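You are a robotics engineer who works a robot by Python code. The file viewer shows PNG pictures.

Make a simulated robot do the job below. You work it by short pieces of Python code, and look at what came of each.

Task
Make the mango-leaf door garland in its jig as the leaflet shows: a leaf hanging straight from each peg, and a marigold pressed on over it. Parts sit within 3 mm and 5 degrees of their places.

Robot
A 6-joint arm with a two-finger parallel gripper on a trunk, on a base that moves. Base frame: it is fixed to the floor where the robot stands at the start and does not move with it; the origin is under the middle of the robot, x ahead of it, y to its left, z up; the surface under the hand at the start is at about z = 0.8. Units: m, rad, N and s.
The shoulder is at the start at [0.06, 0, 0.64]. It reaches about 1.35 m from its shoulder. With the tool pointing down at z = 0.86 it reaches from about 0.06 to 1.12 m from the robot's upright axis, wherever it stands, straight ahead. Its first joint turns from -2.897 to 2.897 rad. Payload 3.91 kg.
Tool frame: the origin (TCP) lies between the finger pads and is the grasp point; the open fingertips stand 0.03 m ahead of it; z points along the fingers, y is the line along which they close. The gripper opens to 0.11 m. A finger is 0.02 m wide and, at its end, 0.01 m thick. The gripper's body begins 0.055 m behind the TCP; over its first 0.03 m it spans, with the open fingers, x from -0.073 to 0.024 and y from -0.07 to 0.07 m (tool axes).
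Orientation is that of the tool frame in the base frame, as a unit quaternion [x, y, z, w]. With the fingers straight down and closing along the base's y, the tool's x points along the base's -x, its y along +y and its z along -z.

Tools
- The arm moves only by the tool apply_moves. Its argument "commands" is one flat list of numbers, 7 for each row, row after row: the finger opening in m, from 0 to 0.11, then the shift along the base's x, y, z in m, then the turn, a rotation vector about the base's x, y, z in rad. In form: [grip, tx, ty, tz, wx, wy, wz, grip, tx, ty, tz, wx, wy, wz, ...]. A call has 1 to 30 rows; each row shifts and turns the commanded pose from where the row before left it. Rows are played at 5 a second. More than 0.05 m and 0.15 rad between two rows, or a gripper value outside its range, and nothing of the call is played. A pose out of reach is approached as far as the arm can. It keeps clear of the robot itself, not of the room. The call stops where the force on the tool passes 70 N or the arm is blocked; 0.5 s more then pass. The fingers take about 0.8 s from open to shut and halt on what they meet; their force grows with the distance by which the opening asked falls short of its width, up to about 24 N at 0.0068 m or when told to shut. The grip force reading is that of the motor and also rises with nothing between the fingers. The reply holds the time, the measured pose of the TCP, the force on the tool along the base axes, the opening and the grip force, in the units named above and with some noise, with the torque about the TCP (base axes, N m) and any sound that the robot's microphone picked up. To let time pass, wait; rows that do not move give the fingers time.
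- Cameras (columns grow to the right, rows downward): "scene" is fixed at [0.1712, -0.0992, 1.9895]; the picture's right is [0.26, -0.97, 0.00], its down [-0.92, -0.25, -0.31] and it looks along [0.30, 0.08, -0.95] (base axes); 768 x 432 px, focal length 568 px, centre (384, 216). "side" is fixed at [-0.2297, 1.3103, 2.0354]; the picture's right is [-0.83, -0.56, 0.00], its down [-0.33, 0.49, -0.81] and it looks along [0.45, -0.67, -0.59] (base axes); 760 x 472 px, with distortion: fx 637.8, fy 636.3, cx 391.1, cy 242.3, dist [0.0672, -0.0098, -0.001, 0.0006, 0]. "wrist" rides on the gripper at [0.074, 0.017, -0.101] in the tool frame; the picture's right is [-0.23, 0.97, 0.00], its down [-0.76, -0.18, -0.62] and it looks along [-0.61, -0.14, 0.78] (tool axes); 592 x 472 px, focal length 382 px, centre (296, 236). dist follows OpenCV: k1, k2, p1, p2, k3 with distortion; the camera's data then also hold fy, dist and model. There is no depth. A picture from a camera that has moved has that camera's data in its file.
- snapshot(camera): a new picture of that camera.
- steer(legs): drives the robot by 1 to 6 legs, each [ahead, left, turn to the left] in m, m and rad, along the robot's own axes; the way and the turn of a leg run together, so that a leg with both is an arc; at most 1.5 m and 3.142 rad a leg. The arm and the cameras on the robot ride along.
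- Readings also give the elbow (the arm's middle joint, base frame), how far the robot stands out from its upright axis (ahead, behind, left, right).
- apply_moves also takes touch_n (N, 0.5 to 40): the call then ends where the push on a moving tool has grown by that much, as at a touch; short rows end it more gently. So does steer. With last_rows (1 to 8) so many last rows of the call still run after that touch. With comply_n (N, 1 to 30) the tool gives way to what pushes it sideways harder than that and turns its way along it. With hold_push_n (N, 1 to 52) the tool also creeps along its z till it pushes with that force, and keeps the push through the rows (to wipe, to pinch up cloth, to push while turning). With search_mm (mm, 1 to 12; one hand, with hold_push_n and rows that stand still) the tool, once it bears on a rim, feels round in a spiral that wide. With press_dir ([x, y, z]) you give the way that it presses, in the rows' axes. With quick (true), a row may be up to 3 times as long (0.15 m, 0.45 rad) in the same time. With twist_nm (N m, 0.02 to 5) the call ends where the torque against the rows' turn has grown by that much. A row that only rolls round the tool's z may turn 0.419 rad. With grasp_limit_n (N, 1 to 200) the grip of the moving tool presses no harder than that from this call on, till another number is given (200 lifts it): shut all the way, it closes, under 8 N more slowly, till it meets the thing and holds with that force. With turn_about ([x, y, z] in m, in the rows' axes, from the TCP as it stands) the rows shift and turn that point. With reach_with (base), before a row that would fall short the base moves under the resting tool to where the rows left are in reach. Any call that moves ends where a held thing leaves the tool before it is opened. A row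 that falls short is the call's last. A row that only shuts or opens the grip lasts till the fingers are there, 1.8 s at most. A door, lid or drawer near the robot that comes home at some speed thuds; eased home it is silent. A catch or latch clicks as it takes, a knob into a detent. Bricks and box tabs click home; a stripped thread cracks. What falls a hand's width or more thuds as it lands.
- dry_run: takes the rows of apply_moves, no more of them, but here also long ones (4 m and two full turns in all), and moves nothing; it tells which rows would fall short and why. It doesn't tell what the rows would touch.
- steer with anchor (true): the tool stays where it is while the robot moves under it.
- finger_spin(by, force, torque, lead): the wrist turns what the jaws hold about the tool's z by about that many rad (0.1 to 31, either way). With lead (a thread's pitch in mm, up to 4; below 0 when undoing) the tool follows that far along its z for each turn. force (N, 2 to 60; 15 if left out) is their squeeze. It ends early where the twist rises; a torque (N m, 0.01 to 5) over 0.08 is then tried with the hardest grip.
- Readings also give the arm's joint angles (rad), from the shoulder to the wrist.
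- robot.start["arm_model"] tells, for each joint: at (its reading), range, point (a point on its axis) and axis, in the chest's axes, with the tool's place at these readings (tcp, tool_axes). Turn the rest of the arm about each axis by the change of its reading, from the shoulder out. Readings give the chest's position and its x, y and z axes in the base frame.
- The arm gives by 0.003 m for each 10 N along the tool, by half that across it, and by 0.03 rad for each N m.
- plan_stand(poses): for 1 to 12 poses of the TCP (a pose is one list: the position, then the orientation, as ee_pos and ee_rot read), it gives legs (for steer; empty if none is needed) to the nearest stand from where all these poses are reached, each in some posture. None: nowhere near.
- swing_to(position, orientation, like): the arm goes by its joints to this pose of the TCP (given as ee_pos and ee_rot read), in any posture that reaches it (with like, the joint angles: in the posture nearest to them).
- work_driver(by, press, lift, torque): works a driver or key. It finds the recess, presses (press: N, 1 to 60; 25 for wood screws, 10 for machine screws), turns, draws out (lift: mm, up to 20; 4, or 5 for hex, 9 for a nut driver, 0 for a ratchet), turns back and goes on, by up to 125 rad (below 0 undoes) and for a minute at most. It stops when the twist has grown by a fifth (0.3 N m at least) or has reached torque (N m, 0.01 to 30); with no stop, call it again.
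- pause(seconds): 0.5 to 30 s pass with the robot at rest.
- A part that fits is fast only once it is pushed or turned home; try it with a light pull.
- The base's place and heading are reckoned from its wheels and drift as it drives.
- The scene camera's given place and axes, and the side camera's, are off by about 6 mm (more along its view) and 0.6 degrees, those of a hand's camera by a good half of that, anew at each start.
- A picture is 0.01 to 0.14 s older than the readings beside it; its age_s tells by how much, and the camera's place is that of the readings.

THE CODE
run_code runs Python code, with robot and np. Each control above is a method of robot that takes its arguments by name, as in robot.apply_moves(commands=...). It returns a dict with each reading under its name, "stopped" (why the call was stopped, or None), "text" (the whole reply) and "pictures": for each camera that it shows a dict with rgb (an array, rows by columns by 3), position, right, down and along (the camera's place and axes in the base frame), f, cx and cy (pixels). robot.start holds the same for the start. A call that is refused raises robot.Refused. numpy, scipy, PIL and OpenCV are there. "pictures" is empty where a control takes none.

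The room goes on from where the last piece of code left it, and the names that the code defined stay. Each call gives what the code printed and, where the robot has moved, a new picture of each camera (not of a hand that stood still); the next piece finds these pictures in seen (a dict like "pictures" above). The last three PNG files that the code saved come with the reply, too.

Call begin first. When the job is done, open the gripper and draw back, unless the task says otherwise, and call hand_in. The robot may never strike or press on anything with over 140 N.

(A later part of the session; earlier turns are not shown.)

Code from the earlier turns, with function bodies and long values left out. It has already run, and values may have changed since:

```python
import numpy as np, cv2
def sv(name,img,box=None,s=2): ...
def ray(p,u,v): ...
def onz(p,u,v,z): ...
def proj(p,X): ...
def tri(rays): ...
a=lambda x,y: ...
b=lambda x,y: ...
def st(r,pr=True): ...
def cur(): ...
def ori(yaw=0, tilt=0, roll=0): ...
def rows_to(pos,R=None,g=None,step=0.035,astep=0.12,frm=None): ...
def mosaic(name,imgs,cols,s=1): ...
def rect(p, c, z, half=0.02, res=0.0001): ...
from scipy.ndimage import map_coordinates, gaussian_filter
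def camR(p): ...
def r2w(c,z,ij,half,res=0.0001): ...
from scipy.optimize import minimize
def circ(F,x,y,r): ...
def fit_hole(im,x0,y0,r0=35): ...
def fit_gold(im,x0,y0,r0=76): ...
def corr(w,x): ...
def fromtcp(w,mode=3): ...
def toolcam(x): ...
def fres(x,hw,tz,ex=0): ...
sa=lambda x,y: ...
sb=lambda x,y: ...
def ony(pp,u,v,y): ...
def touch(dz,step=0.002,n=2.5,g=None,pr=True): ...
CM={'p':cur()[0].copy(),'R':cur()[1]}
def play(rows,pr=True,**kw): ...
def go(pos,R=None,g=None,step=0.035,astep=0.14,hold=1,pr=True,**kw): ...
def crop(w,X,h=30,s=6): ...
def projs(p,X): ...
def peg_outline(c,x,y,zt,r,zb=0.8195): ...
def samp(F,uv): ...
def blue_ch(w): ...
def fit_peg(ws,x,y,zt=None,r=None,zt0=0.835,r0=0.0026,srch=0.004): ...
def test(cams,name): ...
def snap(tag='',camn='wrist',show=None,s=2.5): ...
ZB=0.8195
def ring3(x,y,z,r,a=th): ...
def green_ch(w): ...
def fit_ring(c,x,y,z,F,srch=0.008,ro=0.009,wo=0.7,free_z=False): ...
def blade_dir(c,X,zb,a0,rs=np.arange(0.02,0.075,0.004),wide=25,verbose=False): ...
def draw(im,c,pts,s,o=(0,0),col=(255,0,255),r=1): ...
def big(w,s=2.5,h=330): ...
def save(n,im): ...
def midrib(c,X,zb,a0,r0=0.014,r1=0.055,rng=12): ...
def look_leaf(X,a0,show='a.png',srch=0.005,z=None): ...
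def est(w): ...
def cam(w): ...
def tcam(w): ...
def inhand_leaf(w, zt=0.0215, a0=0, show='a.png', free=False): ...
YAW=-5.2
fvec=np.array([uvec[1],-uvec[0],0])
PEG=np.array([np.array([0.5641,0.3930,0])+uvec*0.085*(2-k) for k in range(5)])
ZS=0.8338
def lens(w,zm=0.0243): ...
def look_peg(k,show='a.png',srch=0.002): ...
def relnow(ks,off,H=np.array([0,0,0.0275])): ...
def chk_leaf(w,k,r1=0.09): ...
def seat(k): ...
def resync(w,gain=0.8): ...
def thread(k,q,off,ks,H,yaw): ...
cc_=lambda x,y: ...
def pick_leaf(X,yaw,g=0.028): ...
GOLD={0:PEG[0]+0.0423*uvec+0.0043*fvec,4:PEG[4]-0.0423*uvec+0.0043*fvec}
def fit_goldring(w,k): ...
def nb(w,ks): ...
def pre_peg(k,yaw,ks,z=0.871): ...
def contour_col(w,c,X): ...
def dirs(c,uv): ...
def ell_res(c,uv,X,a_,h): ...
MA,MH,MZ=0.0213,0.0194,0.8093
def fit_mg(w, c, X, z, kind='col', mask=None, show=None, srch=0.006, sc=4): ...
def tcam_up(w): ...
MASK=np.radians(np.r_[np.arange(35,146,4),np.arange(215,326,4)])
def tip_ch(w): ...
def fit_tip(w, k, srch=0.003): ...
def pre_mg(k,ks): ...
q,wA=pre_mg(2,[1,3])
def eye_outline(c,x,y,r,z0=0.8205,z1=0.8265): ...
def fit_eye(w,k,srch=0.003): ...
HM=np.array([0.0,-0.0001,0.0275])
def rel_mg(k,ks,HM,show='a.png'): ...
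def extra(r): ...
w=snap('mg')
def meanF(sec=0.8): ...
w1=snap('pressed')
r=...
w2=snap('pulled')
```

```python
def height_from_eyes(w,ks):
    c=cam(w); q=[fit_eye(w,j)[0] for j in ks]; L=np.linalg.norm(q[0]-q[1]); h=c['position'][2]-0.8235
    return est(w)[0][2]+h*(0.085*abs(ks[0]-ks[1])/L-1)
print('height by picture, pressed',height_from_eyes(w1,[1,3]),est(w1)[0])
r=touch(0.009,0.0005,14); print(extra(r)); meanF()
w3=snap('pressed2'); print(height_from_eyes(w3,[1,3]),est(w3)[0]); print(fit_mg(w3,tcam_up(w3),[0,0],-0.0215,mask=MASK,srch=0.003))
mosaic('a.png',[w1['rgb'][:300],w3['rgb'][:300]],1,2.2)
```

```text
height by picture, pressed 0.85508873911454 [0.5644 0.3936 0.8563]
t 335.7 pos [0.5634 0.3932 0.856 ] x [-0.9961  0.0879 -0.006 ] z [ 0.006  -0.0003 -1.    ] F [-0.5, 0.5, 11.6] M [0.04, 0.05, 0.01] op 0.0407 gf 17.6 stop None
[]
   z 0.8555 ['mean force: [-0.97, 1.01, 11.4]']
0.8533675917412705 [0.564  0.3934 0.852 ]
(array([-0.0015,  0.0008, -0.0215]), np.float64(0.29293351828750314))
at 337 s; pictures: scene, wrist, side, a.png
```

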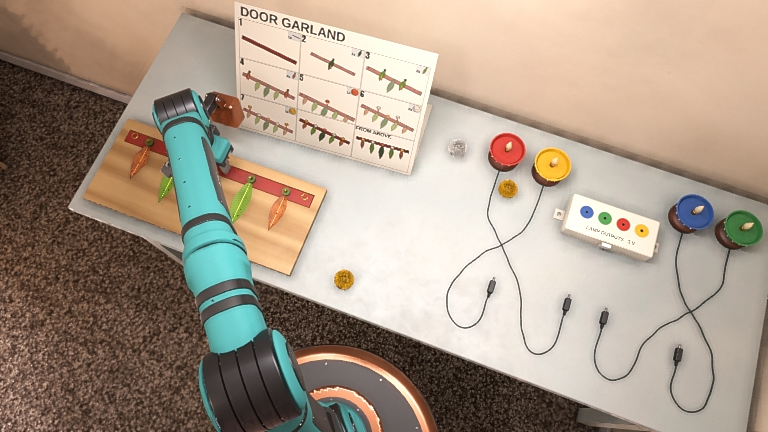

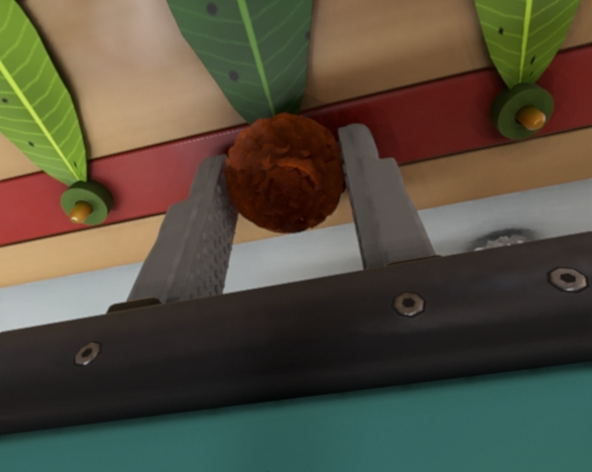

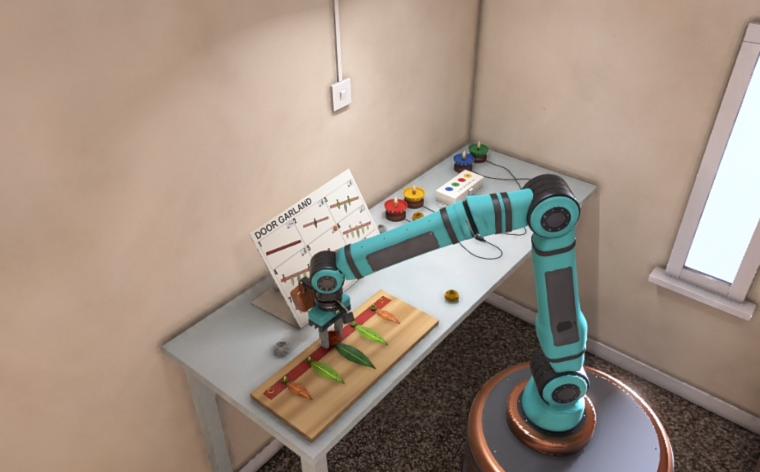

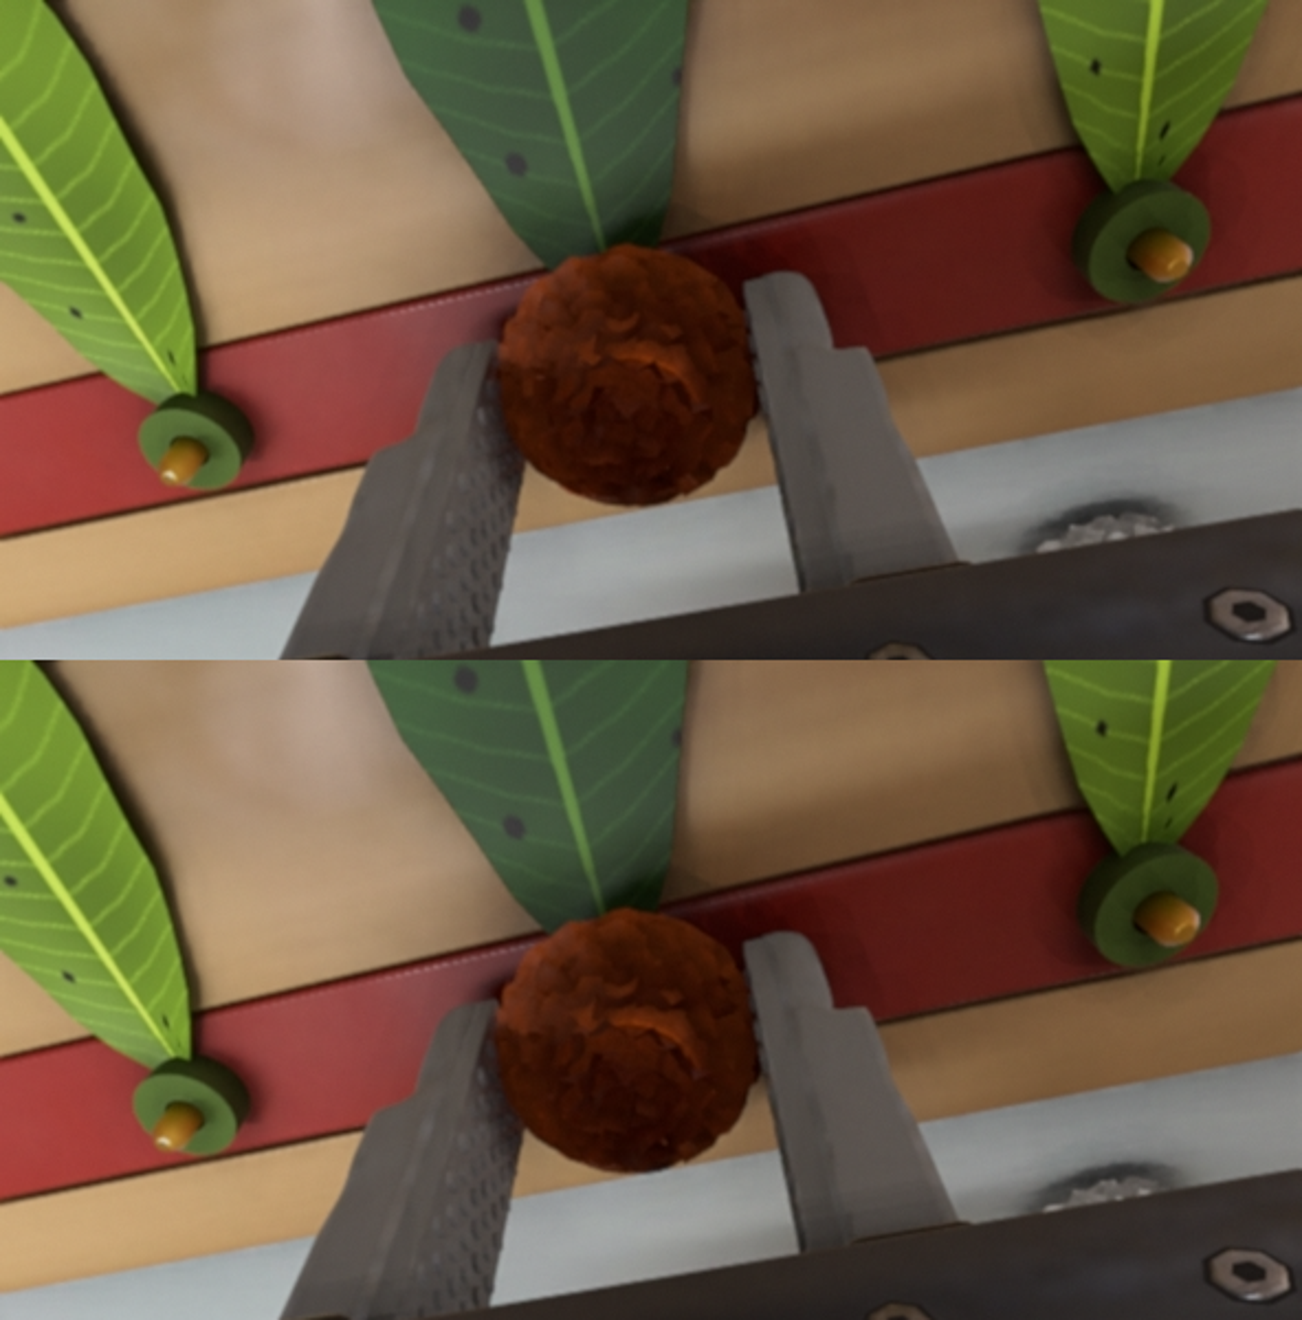

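```python
def fz_of(r):
    mf=[l for l in r['text'].split('\n') if l.startswith('mean force')]
    return eval(mf[0].split(':')[1])[2] if mf else r['wrist_force'][2]
def unload():
    fz=fz_of(meanF(0.5))
    for i in range(5):
        if fz<2.0: break
        r=play([[0,0,0,min(0.003,(fz-0.8)*0.00028),0,0,0]]+[[0,0,0,0,0,0,0]]*4,pr=False); fz=fz_of(r); print('   unload',fz,r['ee_pos'])
def release_mg(k):
    play([[0.045,0,0,0,0,0,0],[0.05,0,0,0,0,0,0],[0.056,0,0,0,0,0,0],[0.056,0,0,0,0,0,0]])
    go(CM['p']+[0,0,0.05],step=0.008,pr=False)
    t=PEG[k]-0.04*fvec
    go([t[0],t[1],0.915],ori(YAW),g=0.11,hold=4)
    w=snap('chk'); resync(w,0.5); w=snap('chk'); c=cam(w); im=big(w)
    L=midrib(c,PEG[k],ZB+0.0025,174.8,r0=0.03,r1=0.08); print('leaf dev',L[0]-174.8,L[1:3]); draw(im,c,L[3],2.5); save('b.png',im)
    return w
unload(); w=release_mg(2)
q,sc=fit_mg(w,cam(w),PEG[2],MZ+0.024,show='a.png',srch=0.003); print((q-PEG[2])[:2]*1e3)
```

```text
z 0.8555 ['mean force: [-1.18, 0.68, 11.34]']
   unload 6.17 [0.5633, 0.393, 0.8556]
   unload 1.53 [0.5632, 0.3934, 0.8556]
t 340.9 pos [0.5651 0.3929 0.8528] x [-0.9961  0.0879 -0.0043] z [ 0.0037 -0.0062 -1.    ] F [-0.4, -0.1, 0.4] M [-0.02, -0.01, 0.02] op 0.0556 gf 0.1 stop None
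t 344.0 pos [0.5249 0.3953 0.9153] x [-0.9961  0.0879 -0.0082] z [ 0.0078 -0.0043 -1.    ] F [-0.3, -0.6, -0.4] M [0.02, 0.0, 0.02] op 0.1101 gf 0.1 stop None
resync [ 0.6697 -0.6849 -0.2409]
leaf dev 0.2183469580854478 (np.float64(-0.661020864811319), np.float64(42.293694830031555))
[0.7211 0.7   ]
at 344 s; pictures: scene, wrist, side, b.png, a.png
```

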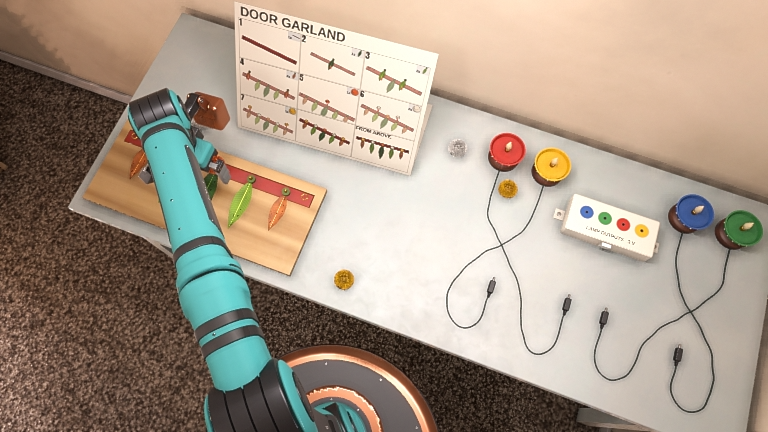

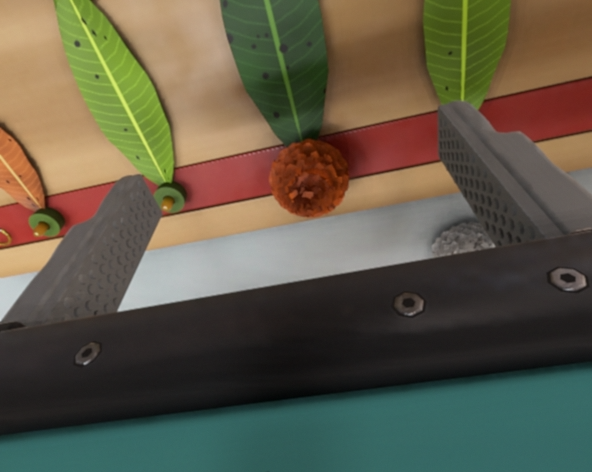

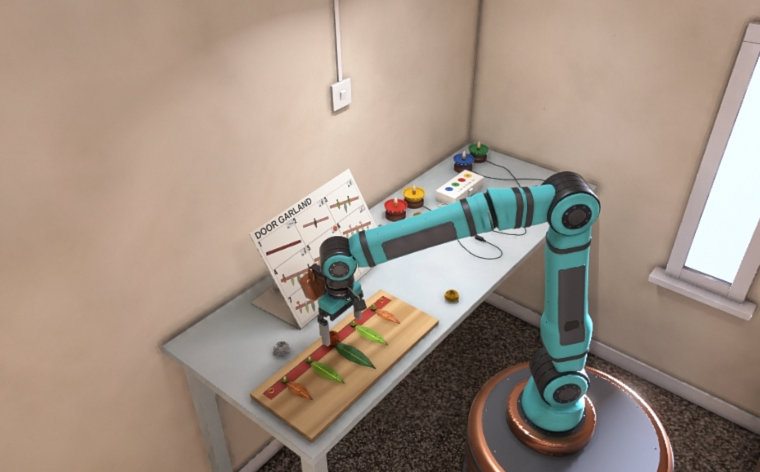

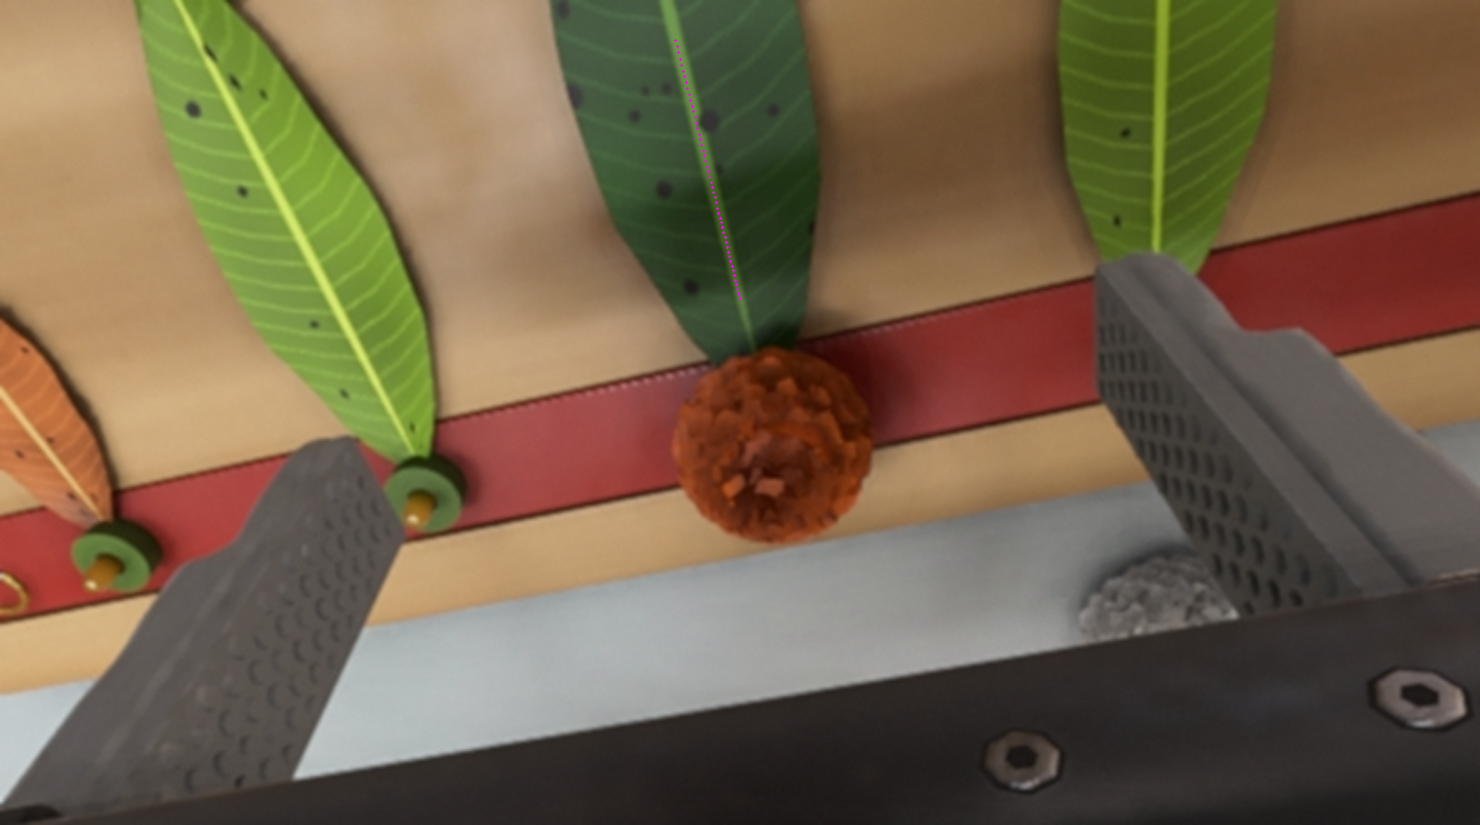

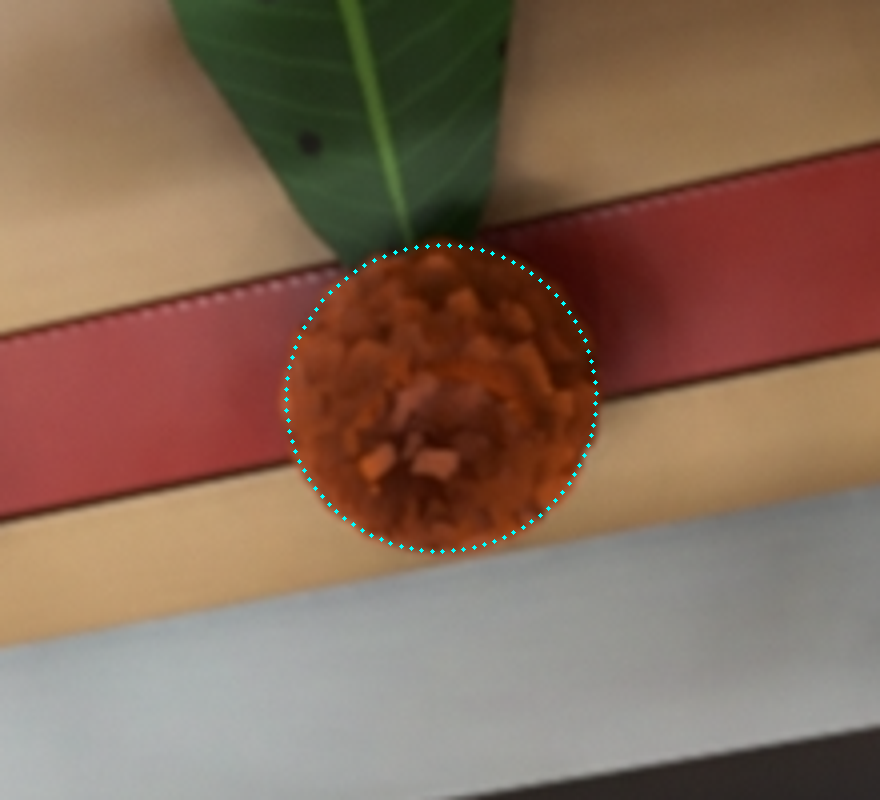

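```python
M0=np.array([0.669,0.477,MZ])
go([0.62,0.50,0.915],ori(YAW),pr=False,hold=0)
mv=[]
for yaw,back,z,tl in [(0,0.0,0.88,0),(0,-0.04,0.895,-12)]:
    R=ori(yaw,tl); xt=ori(yaw).as_matrix()[:,0]
    p=M0+back*xt+[0,0.005,0]
    go([p[0],p[1],z],R,hold=5,pr=False)
    w=snap('mg'); resync(w,0.3); mv.append(w)
mosaic('a.png',[crop(w,M0,85,5)[0] for w in mv],2)
```

```text
resync [-0.4122  0.9633 -1.3827]
resync [-0.9554 -0.1777 -0.4862]
at 349 s; pictures: scene, wrist, side, a.png
```

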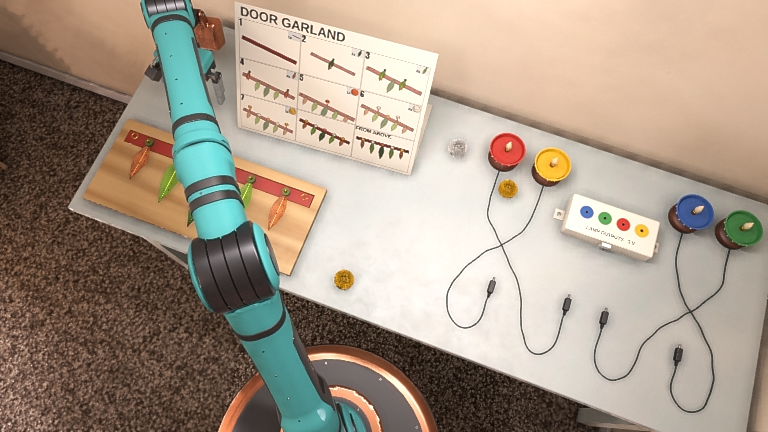

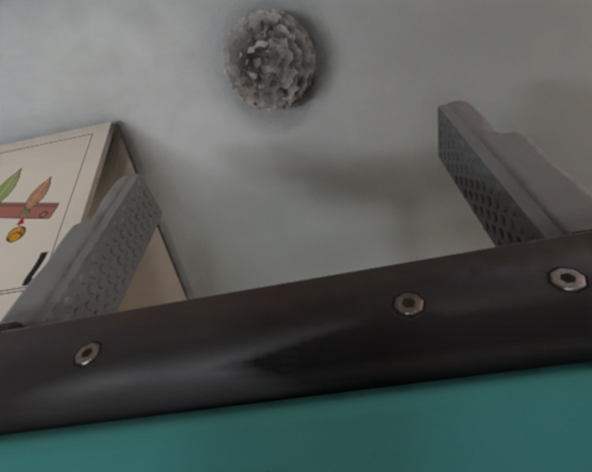

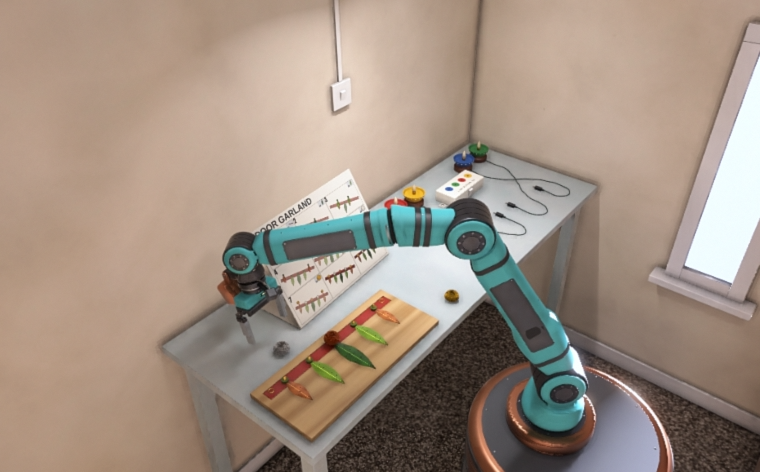

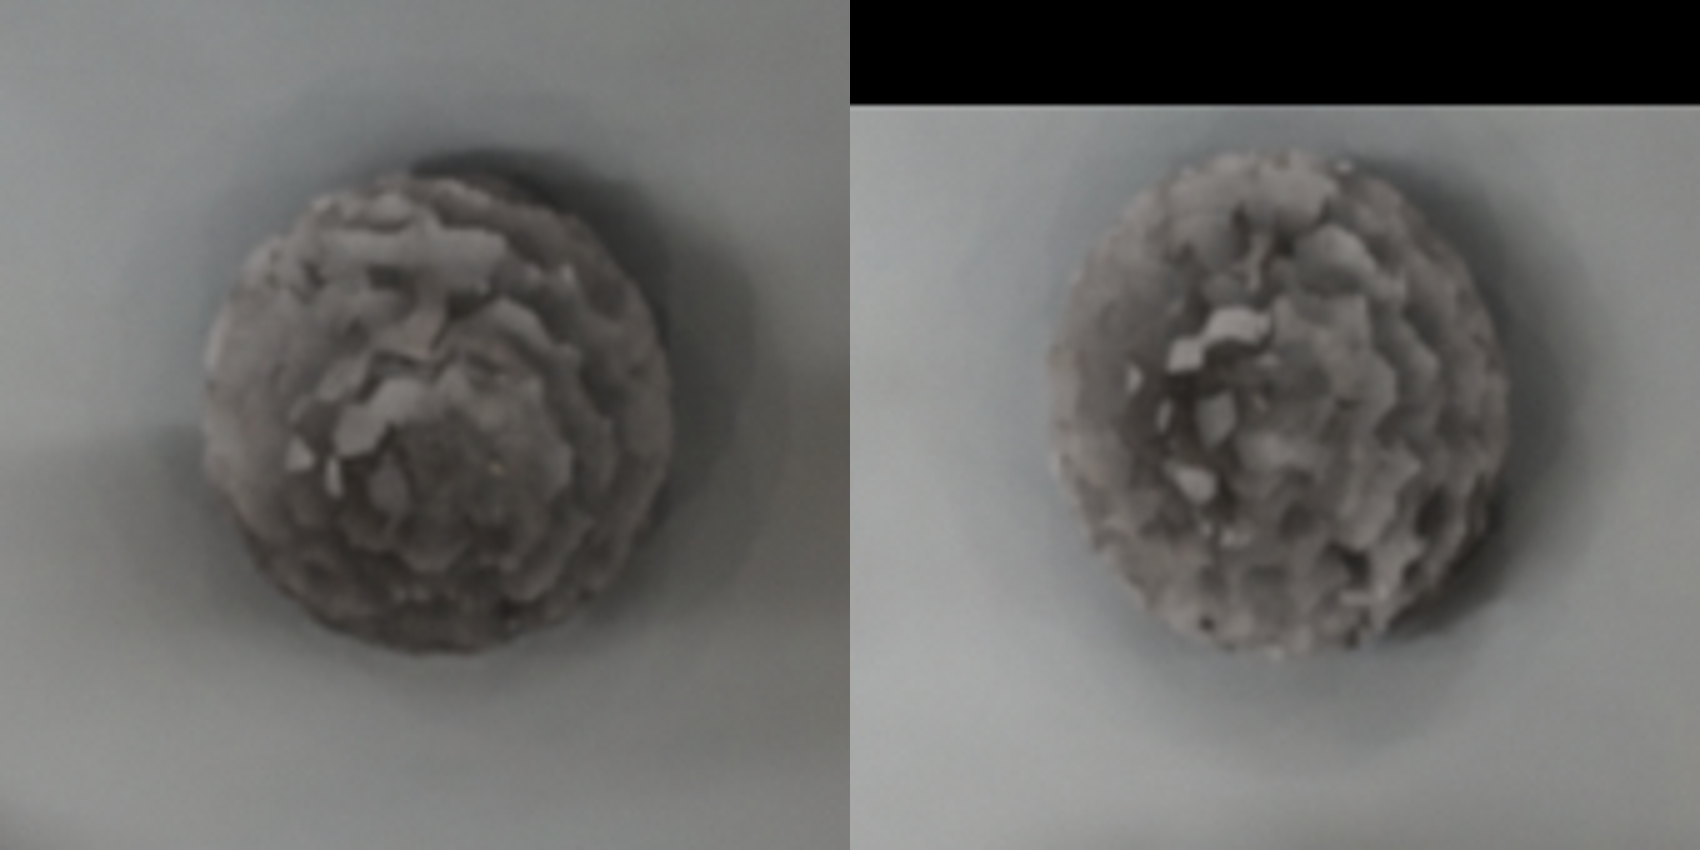

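```python
q1,s1=fit_mg(mv[0],cam(mv[0]),M0,MZ,show='a.png'); q2,s2=fit_mg(mv[1],cam(mv[1]),M0,MZ,show='b.png'); print(q1,s1,q2,s2)
```

```text
[0.6688 0.4781 0.8093] 0.023962280980918113 [0.6682 0.4782 0.8093] 0.02286084296639887
at 349 s; pictures: a.png, b.png
```

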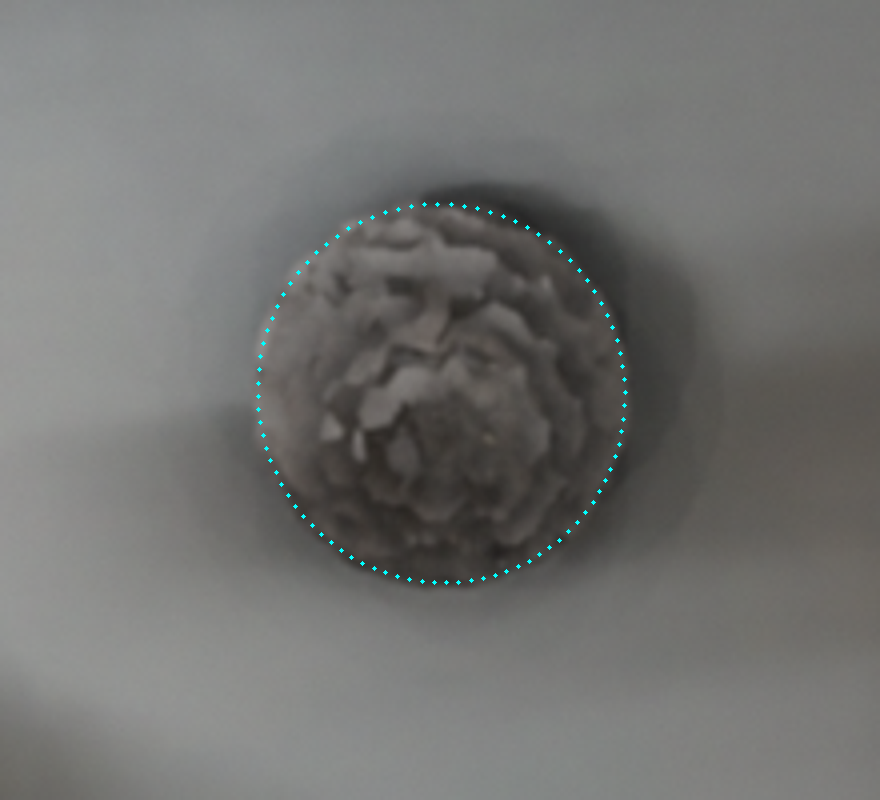

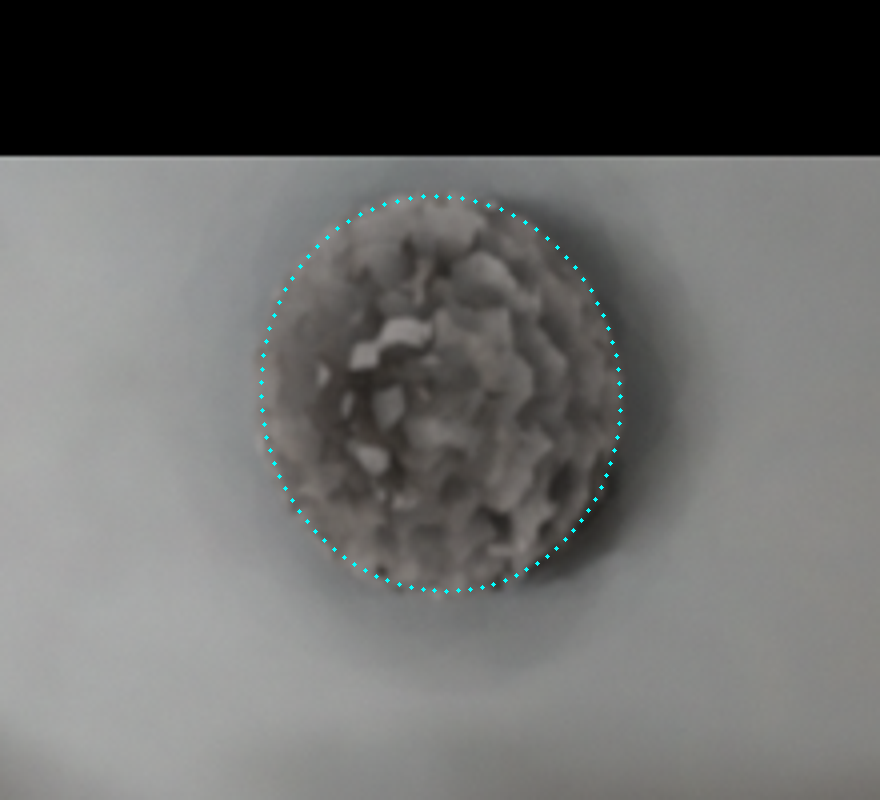

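```python
def pick_mg(XM,yaw,g=0.056):
    go([XM[0],XM[1],max(0.885,CM['p'][2])],ori(yaw),g=g,pr=False)
    go([XM[0],XM[1],0.865],ori(yaw),g=g,step=0.01,hold=4)
    w=snap('mg'); resync(w,0.3); w=snap('mg'); q,sc=fit_mg(w,cam(w),XM,MZ,srch=0.004); print('hover fit',q,sc)
    if np.linalg.norm(q[:2]-XM[:2])>0.003: print('moved?'); sv('a.png',w['rgb']); return None
    XM=0.5*(XM+q)
    r=go([XM[0],XM[1],0.835],ori(yaw),g=g,step=0.005,hold=1,touch_n=4)
    if r['stopped']: return None
    r=touch(0.008,0.0007,2.0)
    play([[g,0,0,0.001,0,0,0],[g,0,0,0,0,0,0]],pr=False)
    w=snap('mg'); print('tool open',fit_mg(w,tcam_up(w),[0,0],-0.0215,show='a.png',srch=0.004))
    play([[0.0,0,0,0,0,0,0]]*3,grasp_limit_n=18)
    go(CM['p']+[0,0,0.06],step=0.01,hold=3)
    w=snap('mg'); Hm,_=fit_mg(w,tcam_up(w),[0,0],-0.0215,mask=MASK,show='b.png',srch=0.003); print('held',Hm,_)
    return Hm
Hm=pick_mg(0.5*(q1+q2),0)
```

```text
t 351.4 pos [0.6687 0.4787 0.8646] x [-1.    -0.002 -0.004] z [ 0.004  0.    -1.   ] F [0.2, 0.2, -0.1] M [-0.01, 0.02, 0.01] op 0.0563 gf 0.1 stop None
resync [ 0.1347  0.4759 -0.1987]
hover fit [0.6685 0.4776 0.8093] 0.028676728916665686
t 353.1 pos [0.6691 0.477  0.8351] x [-1.    -0.002 -0.004] z [ 0.004  0.    -1.   ] F [0.5, -0.1, 1.1] M [0.01, -0.01, -0.01] op 0.0563 gf 0.0 stop None
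t 355.7 pos [0.6692 0.4772 0.8288] x [-1.    -0.002 -0.002] z [ 0.002  0.    -1.   ] F [0.2, -0.4, -0.2] M [0.01, 0.01, -0.01] op 0.0563 gf 0.0 stop stopped in row 10: the force on the tool changed by as much as was asked; the commanded pose now lies on the row's line, as far along as the tool got
tool open (array([ 0.0007, -0.0001, -0.0215]), np.float64(0.02800839617864667))
t 357.6 pos [0.6695 0.4768 0.8312] x [-1.  0.  0.] z [ 0.     0.002 -1.   ] F [-0.8, 0.1, -0.1] M [0.01, -0.02, 0.03] op 0.0406 gf 16.5 stop None
t 359.5 pos [0.6697 0.4766 0.8905] x [-1.  0.  0.] z [ 0.     0.002 -1.   ] F [0.1, 0.5, -0.1] M [0.05, 0.03, 0.01] op 0.0406 gf 16.4 stop None
held [ 0.0007  0.0002 -0.0215] 0.03145256712856677
at 360 s; pictures: scene, wrist, side, a.png, b.png
```

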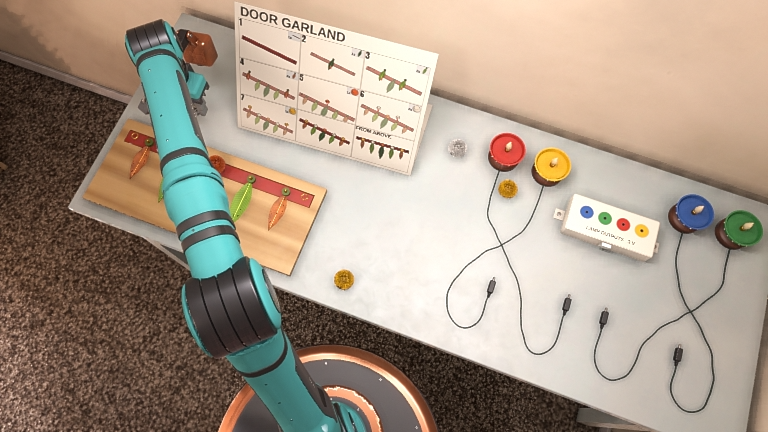

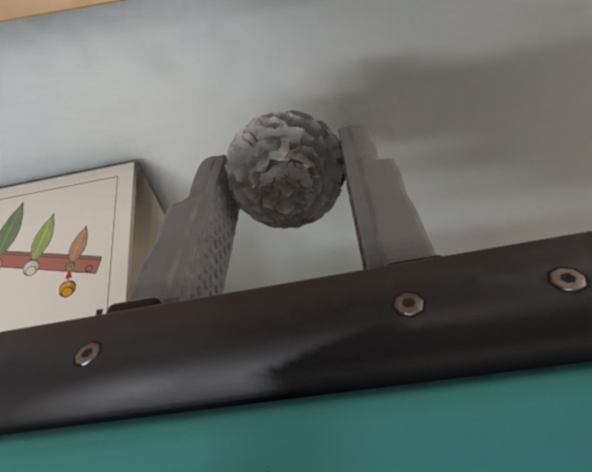

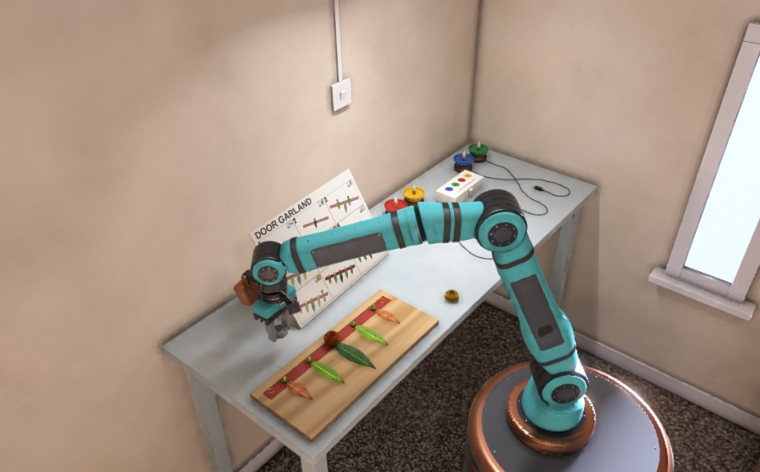

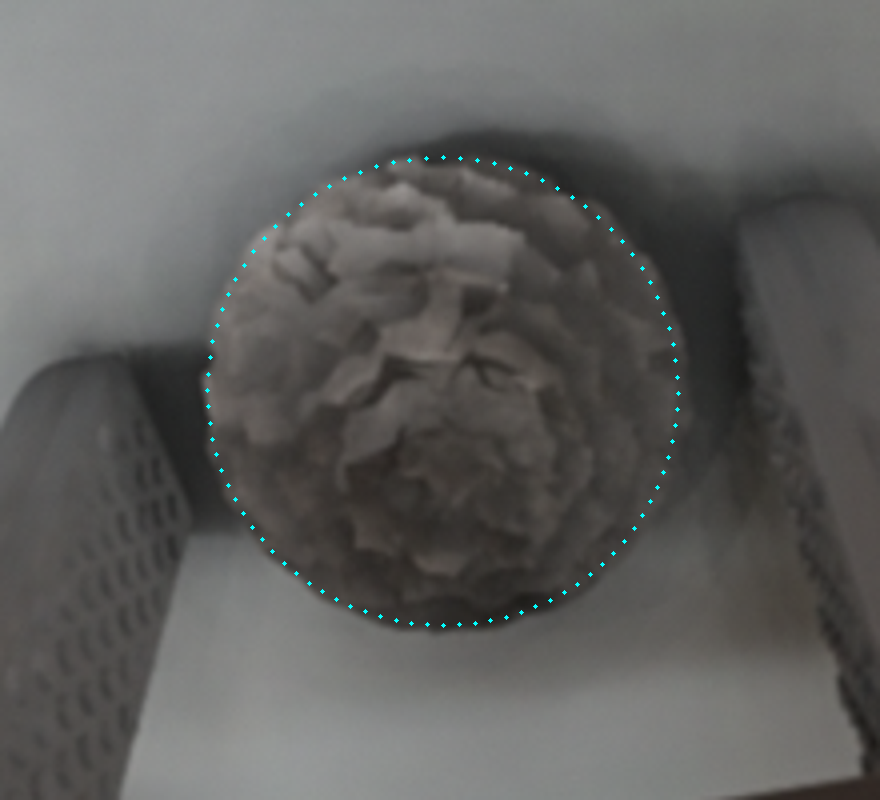

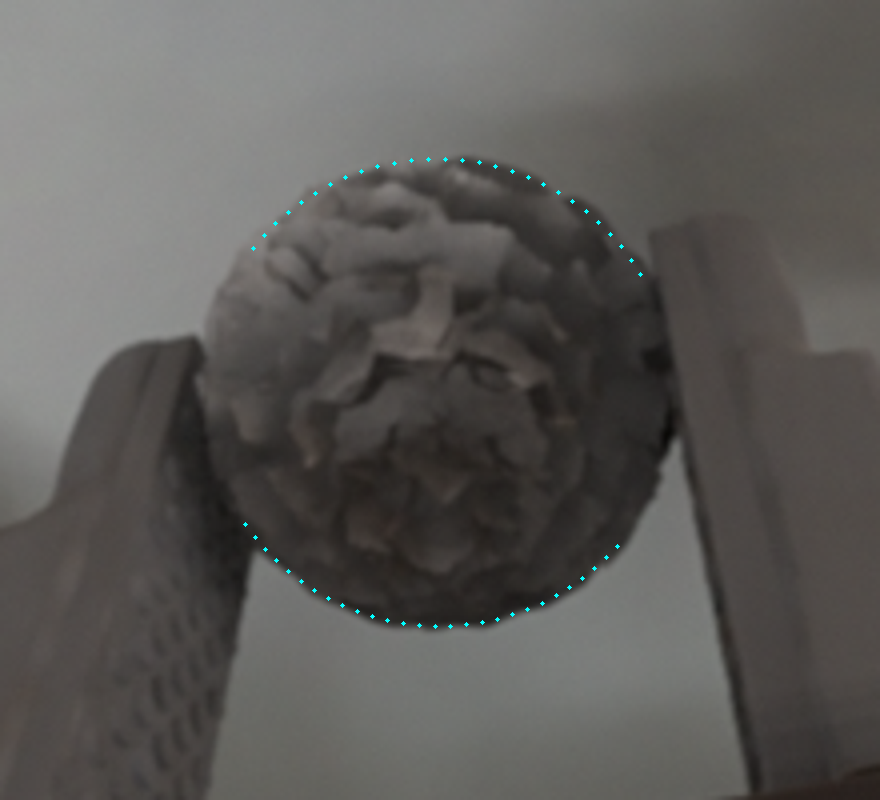

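```python
def over_mg(k,ks,HM):
    R=ori(YAW); t=PEG[k]+[0,0.0004,0]-R.as_matrix()@HM
    go([t[0],t[1],max(0.895,min(CM['p'][2],0.91))],R,step=0.03,pr=False)
    go([t[0],t[1],0.869],R,step=0.008,hold=5)
    resync(snap('s'),0.3)
    for it in range(3):
        e,w=rel_mg(k,ks,HM)
        if np.linalg.norm(e)<0.0008 or np.linalg.norm(e)>0.004: break
        play([[0,*(e*0.8),0,0,0,0]]+[[0,0,0,0,0,0,0]]*4,pr=False)
    return e,w
HM=np.array([Hm[0],-0.0001,0.0275])
e,w=over_mg(1,[0],HM)
print('orange ref',(fit_mg(w,cam(w),PEG[2],MZ+0.024,show='b.png',srch=0.003)[0]-PEG[2])[:2]*1e3)
```

```text
t 362.9 pos [0.5731 0.4778 0.8709] x [-0.9961  0.0879 -0.0079] z [ 0.0081  0.0016 -1.    ] F [-0.3, 0.4, -0.3] M [0.04, 0.02, 0.04] op 0.0406 gf 15.7 stop None
resync [-0.3052 -0.7556  1.1858]
  eye 0 [-0.7213  1.4442] 30.7
peg - socket (mm) [-0.6533  1.5707]
  eye 0 [-0.563   0.8612] 28.1
peg - socket (mm) [-0.6743 -0.1095]
orange ref [ 0.0117 -0.5622]
at 364 s; pictures: scene, wrist, side, a.png, b.png
```

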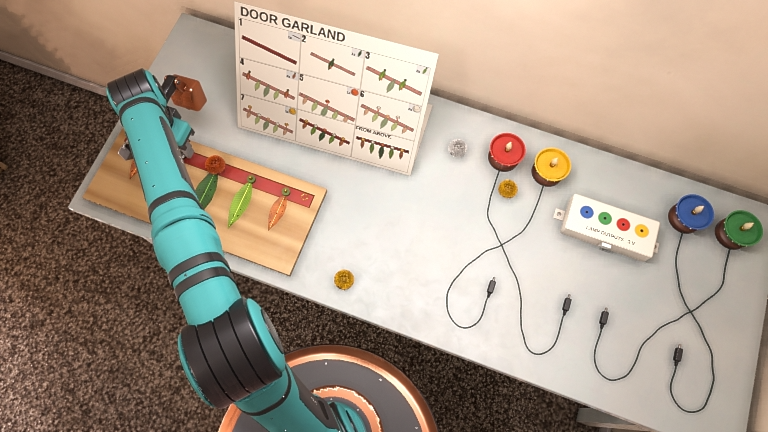

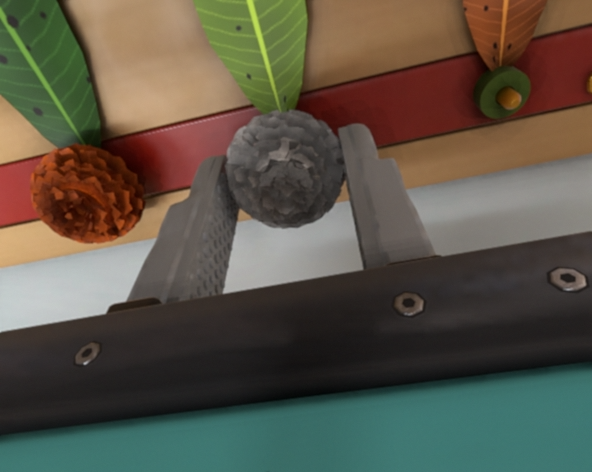

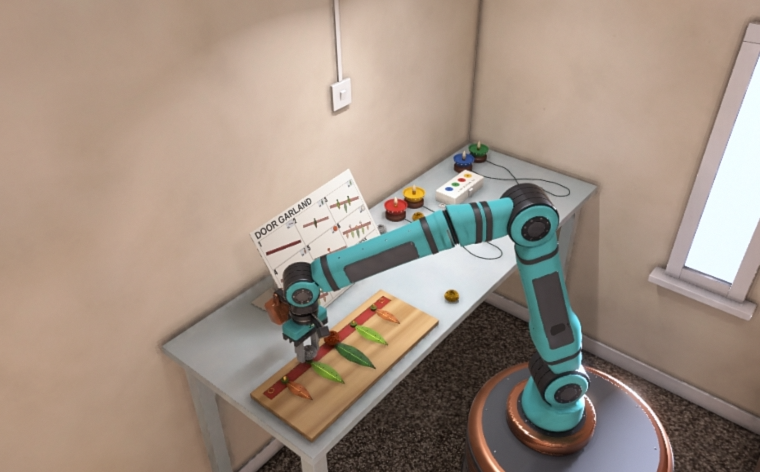

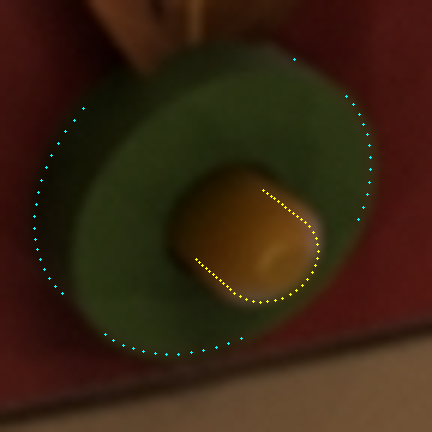

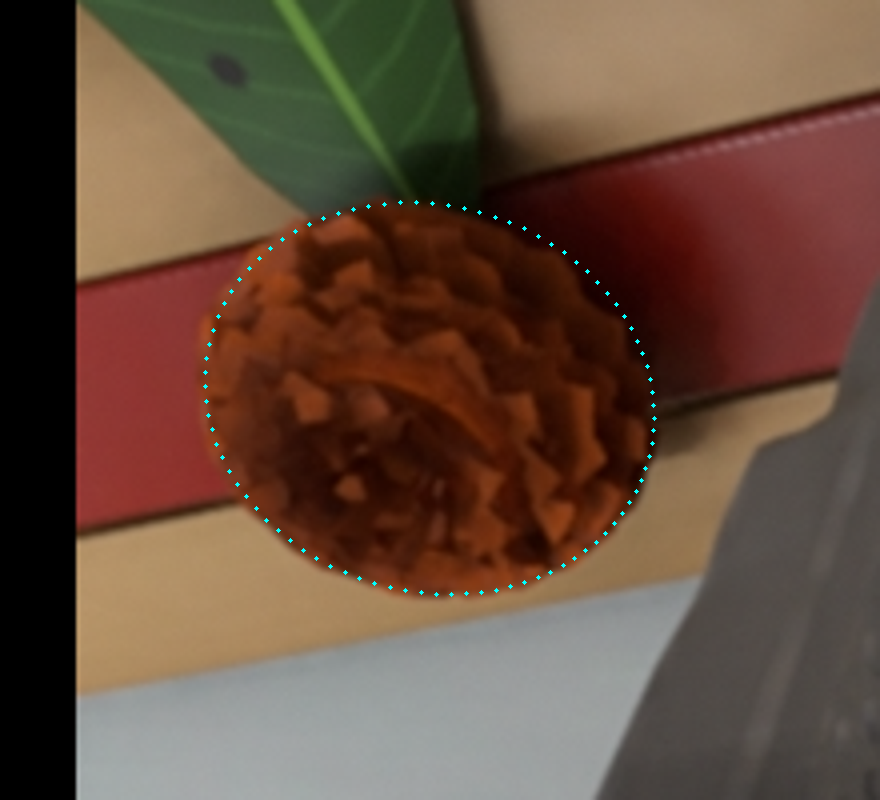

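```python
def press_mg(e):
    play([[0,e[0],e[1],-0.001,0,0,0]],pr=False)
    r=touch(0.017,0.0007,3.5); ex=extra(r); print(ex)
    snapd='snap' in r['text']
    if r['ee_pos'][2]<0.8585:
        r=touch(0.004,0.0004,6); print(extra(r)); snapd|='snap' in r['text']
    r=meanF(); snapd|='snap' in r['text']
    w=snap('pressed'); sv('a.png',w['rgb'][:300],None,2.2)
    return snapd
sn=press_mg([-0.0005,-0.0004]); print(sn)
```

```text
t 369.7 pos [0.571  0.4786 0.8569] x [-0.9961  0.0879 -0.0081] z [ 0.0079 -0.0024 -1.    ] F [1.4, -0.7, -0.5] M [-0.04, -0.02, 0.02] op 0.0406 gf 16.5 stop stopped in row 22: the force on the tool changed by as much as was asked; the commanded pose now lies on the row's line, as far along as the tool got
['heard: snap', "stopped in row 22: the force on the tool changed by as much as was asked; the commanded pose now lies on the row's line, as far along as the tool got"]
t 371.6 pos [0.5709 0.4784 0.8568] x [-0.9961  0.0879 -0.01  ] z [ 0.01   -0.0004 -0.9999] F [0.6, -0.3, -1.7] M [-0.03, -0.04, -0.02] op 0.0406 gf 15.7 stop stopped in row 7: the force on the tool changed by as much as was asked; the commanded pose now lies on the row's line, as far along as the tool got
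["stopped in row 7: the force on the tool changed by as much as was asked; the commanded pose now lies on the row's line, as far along as the tool got"]
   z 0.8571 ['mean force: [2.06, -0.03, -0.86]']
True
at 372 s; pictures: scene, wrist, side, a.png
```

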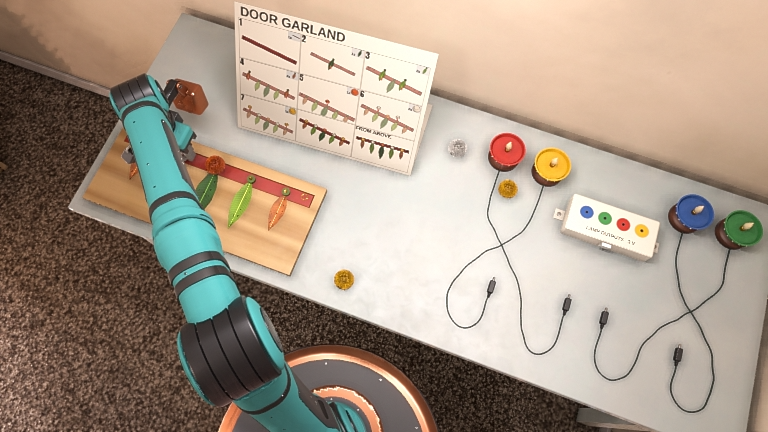

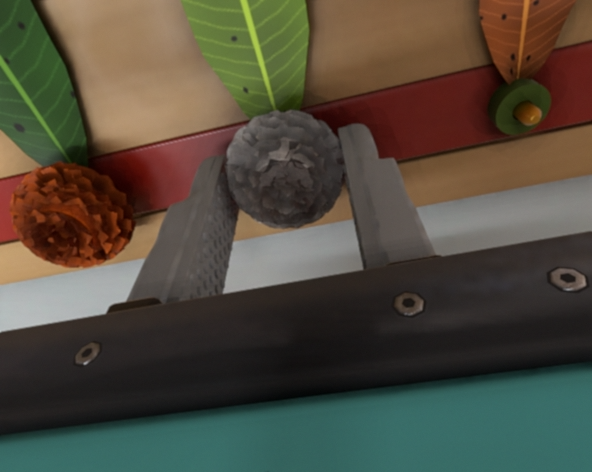

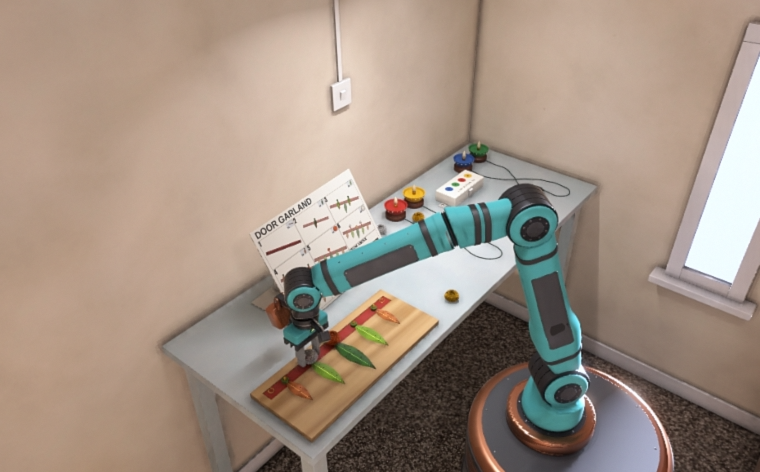

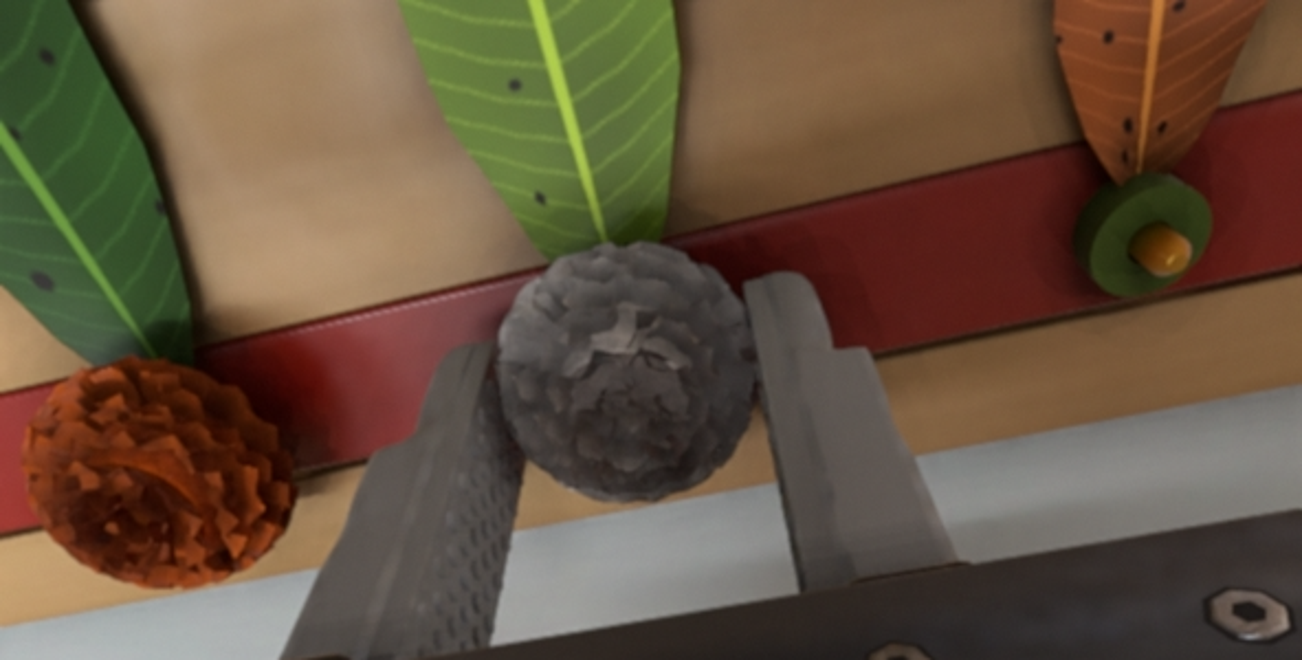

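```python
play([[0,0.0002,0,-0.0006,0,0,0],[0,0,0,0,0,0,0]],pr=False)
w=release_mg(1)
go([0.50,0.40,0.93],ori(YAW),pr=False,hold=0)
go([0.55,-0.12,0.94],ori(0),step=0.045,pr=False,hold=0)
go([0.62,-0.13,0.94],ori(0),hold=4,g=0.11)
w=snap('w2',show='a.png')
```

```text
t 374.4 pos [0.5714 0.4778 0.8565] x [-0.9959  0.0899 -0.0063] z [ 0.0057 -0.0063 -1.    ] F [-1.3, 0.4, 0.6] M [-0.01, 0.01, 0.01] op 0.0559 gf 0.1 stop None
t 377.5 pos [0.5333 0.4813 0.9144] x [-0.9961  0.0879 -0.002 ] z [ 0.002  -0.0001 -1.    ] F [-0.1, -0.4, -0.9] M [0.02, 0.0, 0.02] op 0.11 gf 0.0 stop None
resync [ 0.3258  0.1619 -0.2675]
leaf dev 0.21254895224362258 (np.float64(-0.9033202666868054), np.float64(61.68140050143068))
t 384.0 pos [ 0.6207 -0.1303  0.9388] x [-1.    -0.004 -0.004] z [ 0.004 -0.002 -1.   ] F [0.6, -0.8, -0.4] M [-0.02, -0.02, 0.01] op 0.11 gf 0.1 stop None
at 384 s; pictures: scene, wrist, side, b.png, a.png
```

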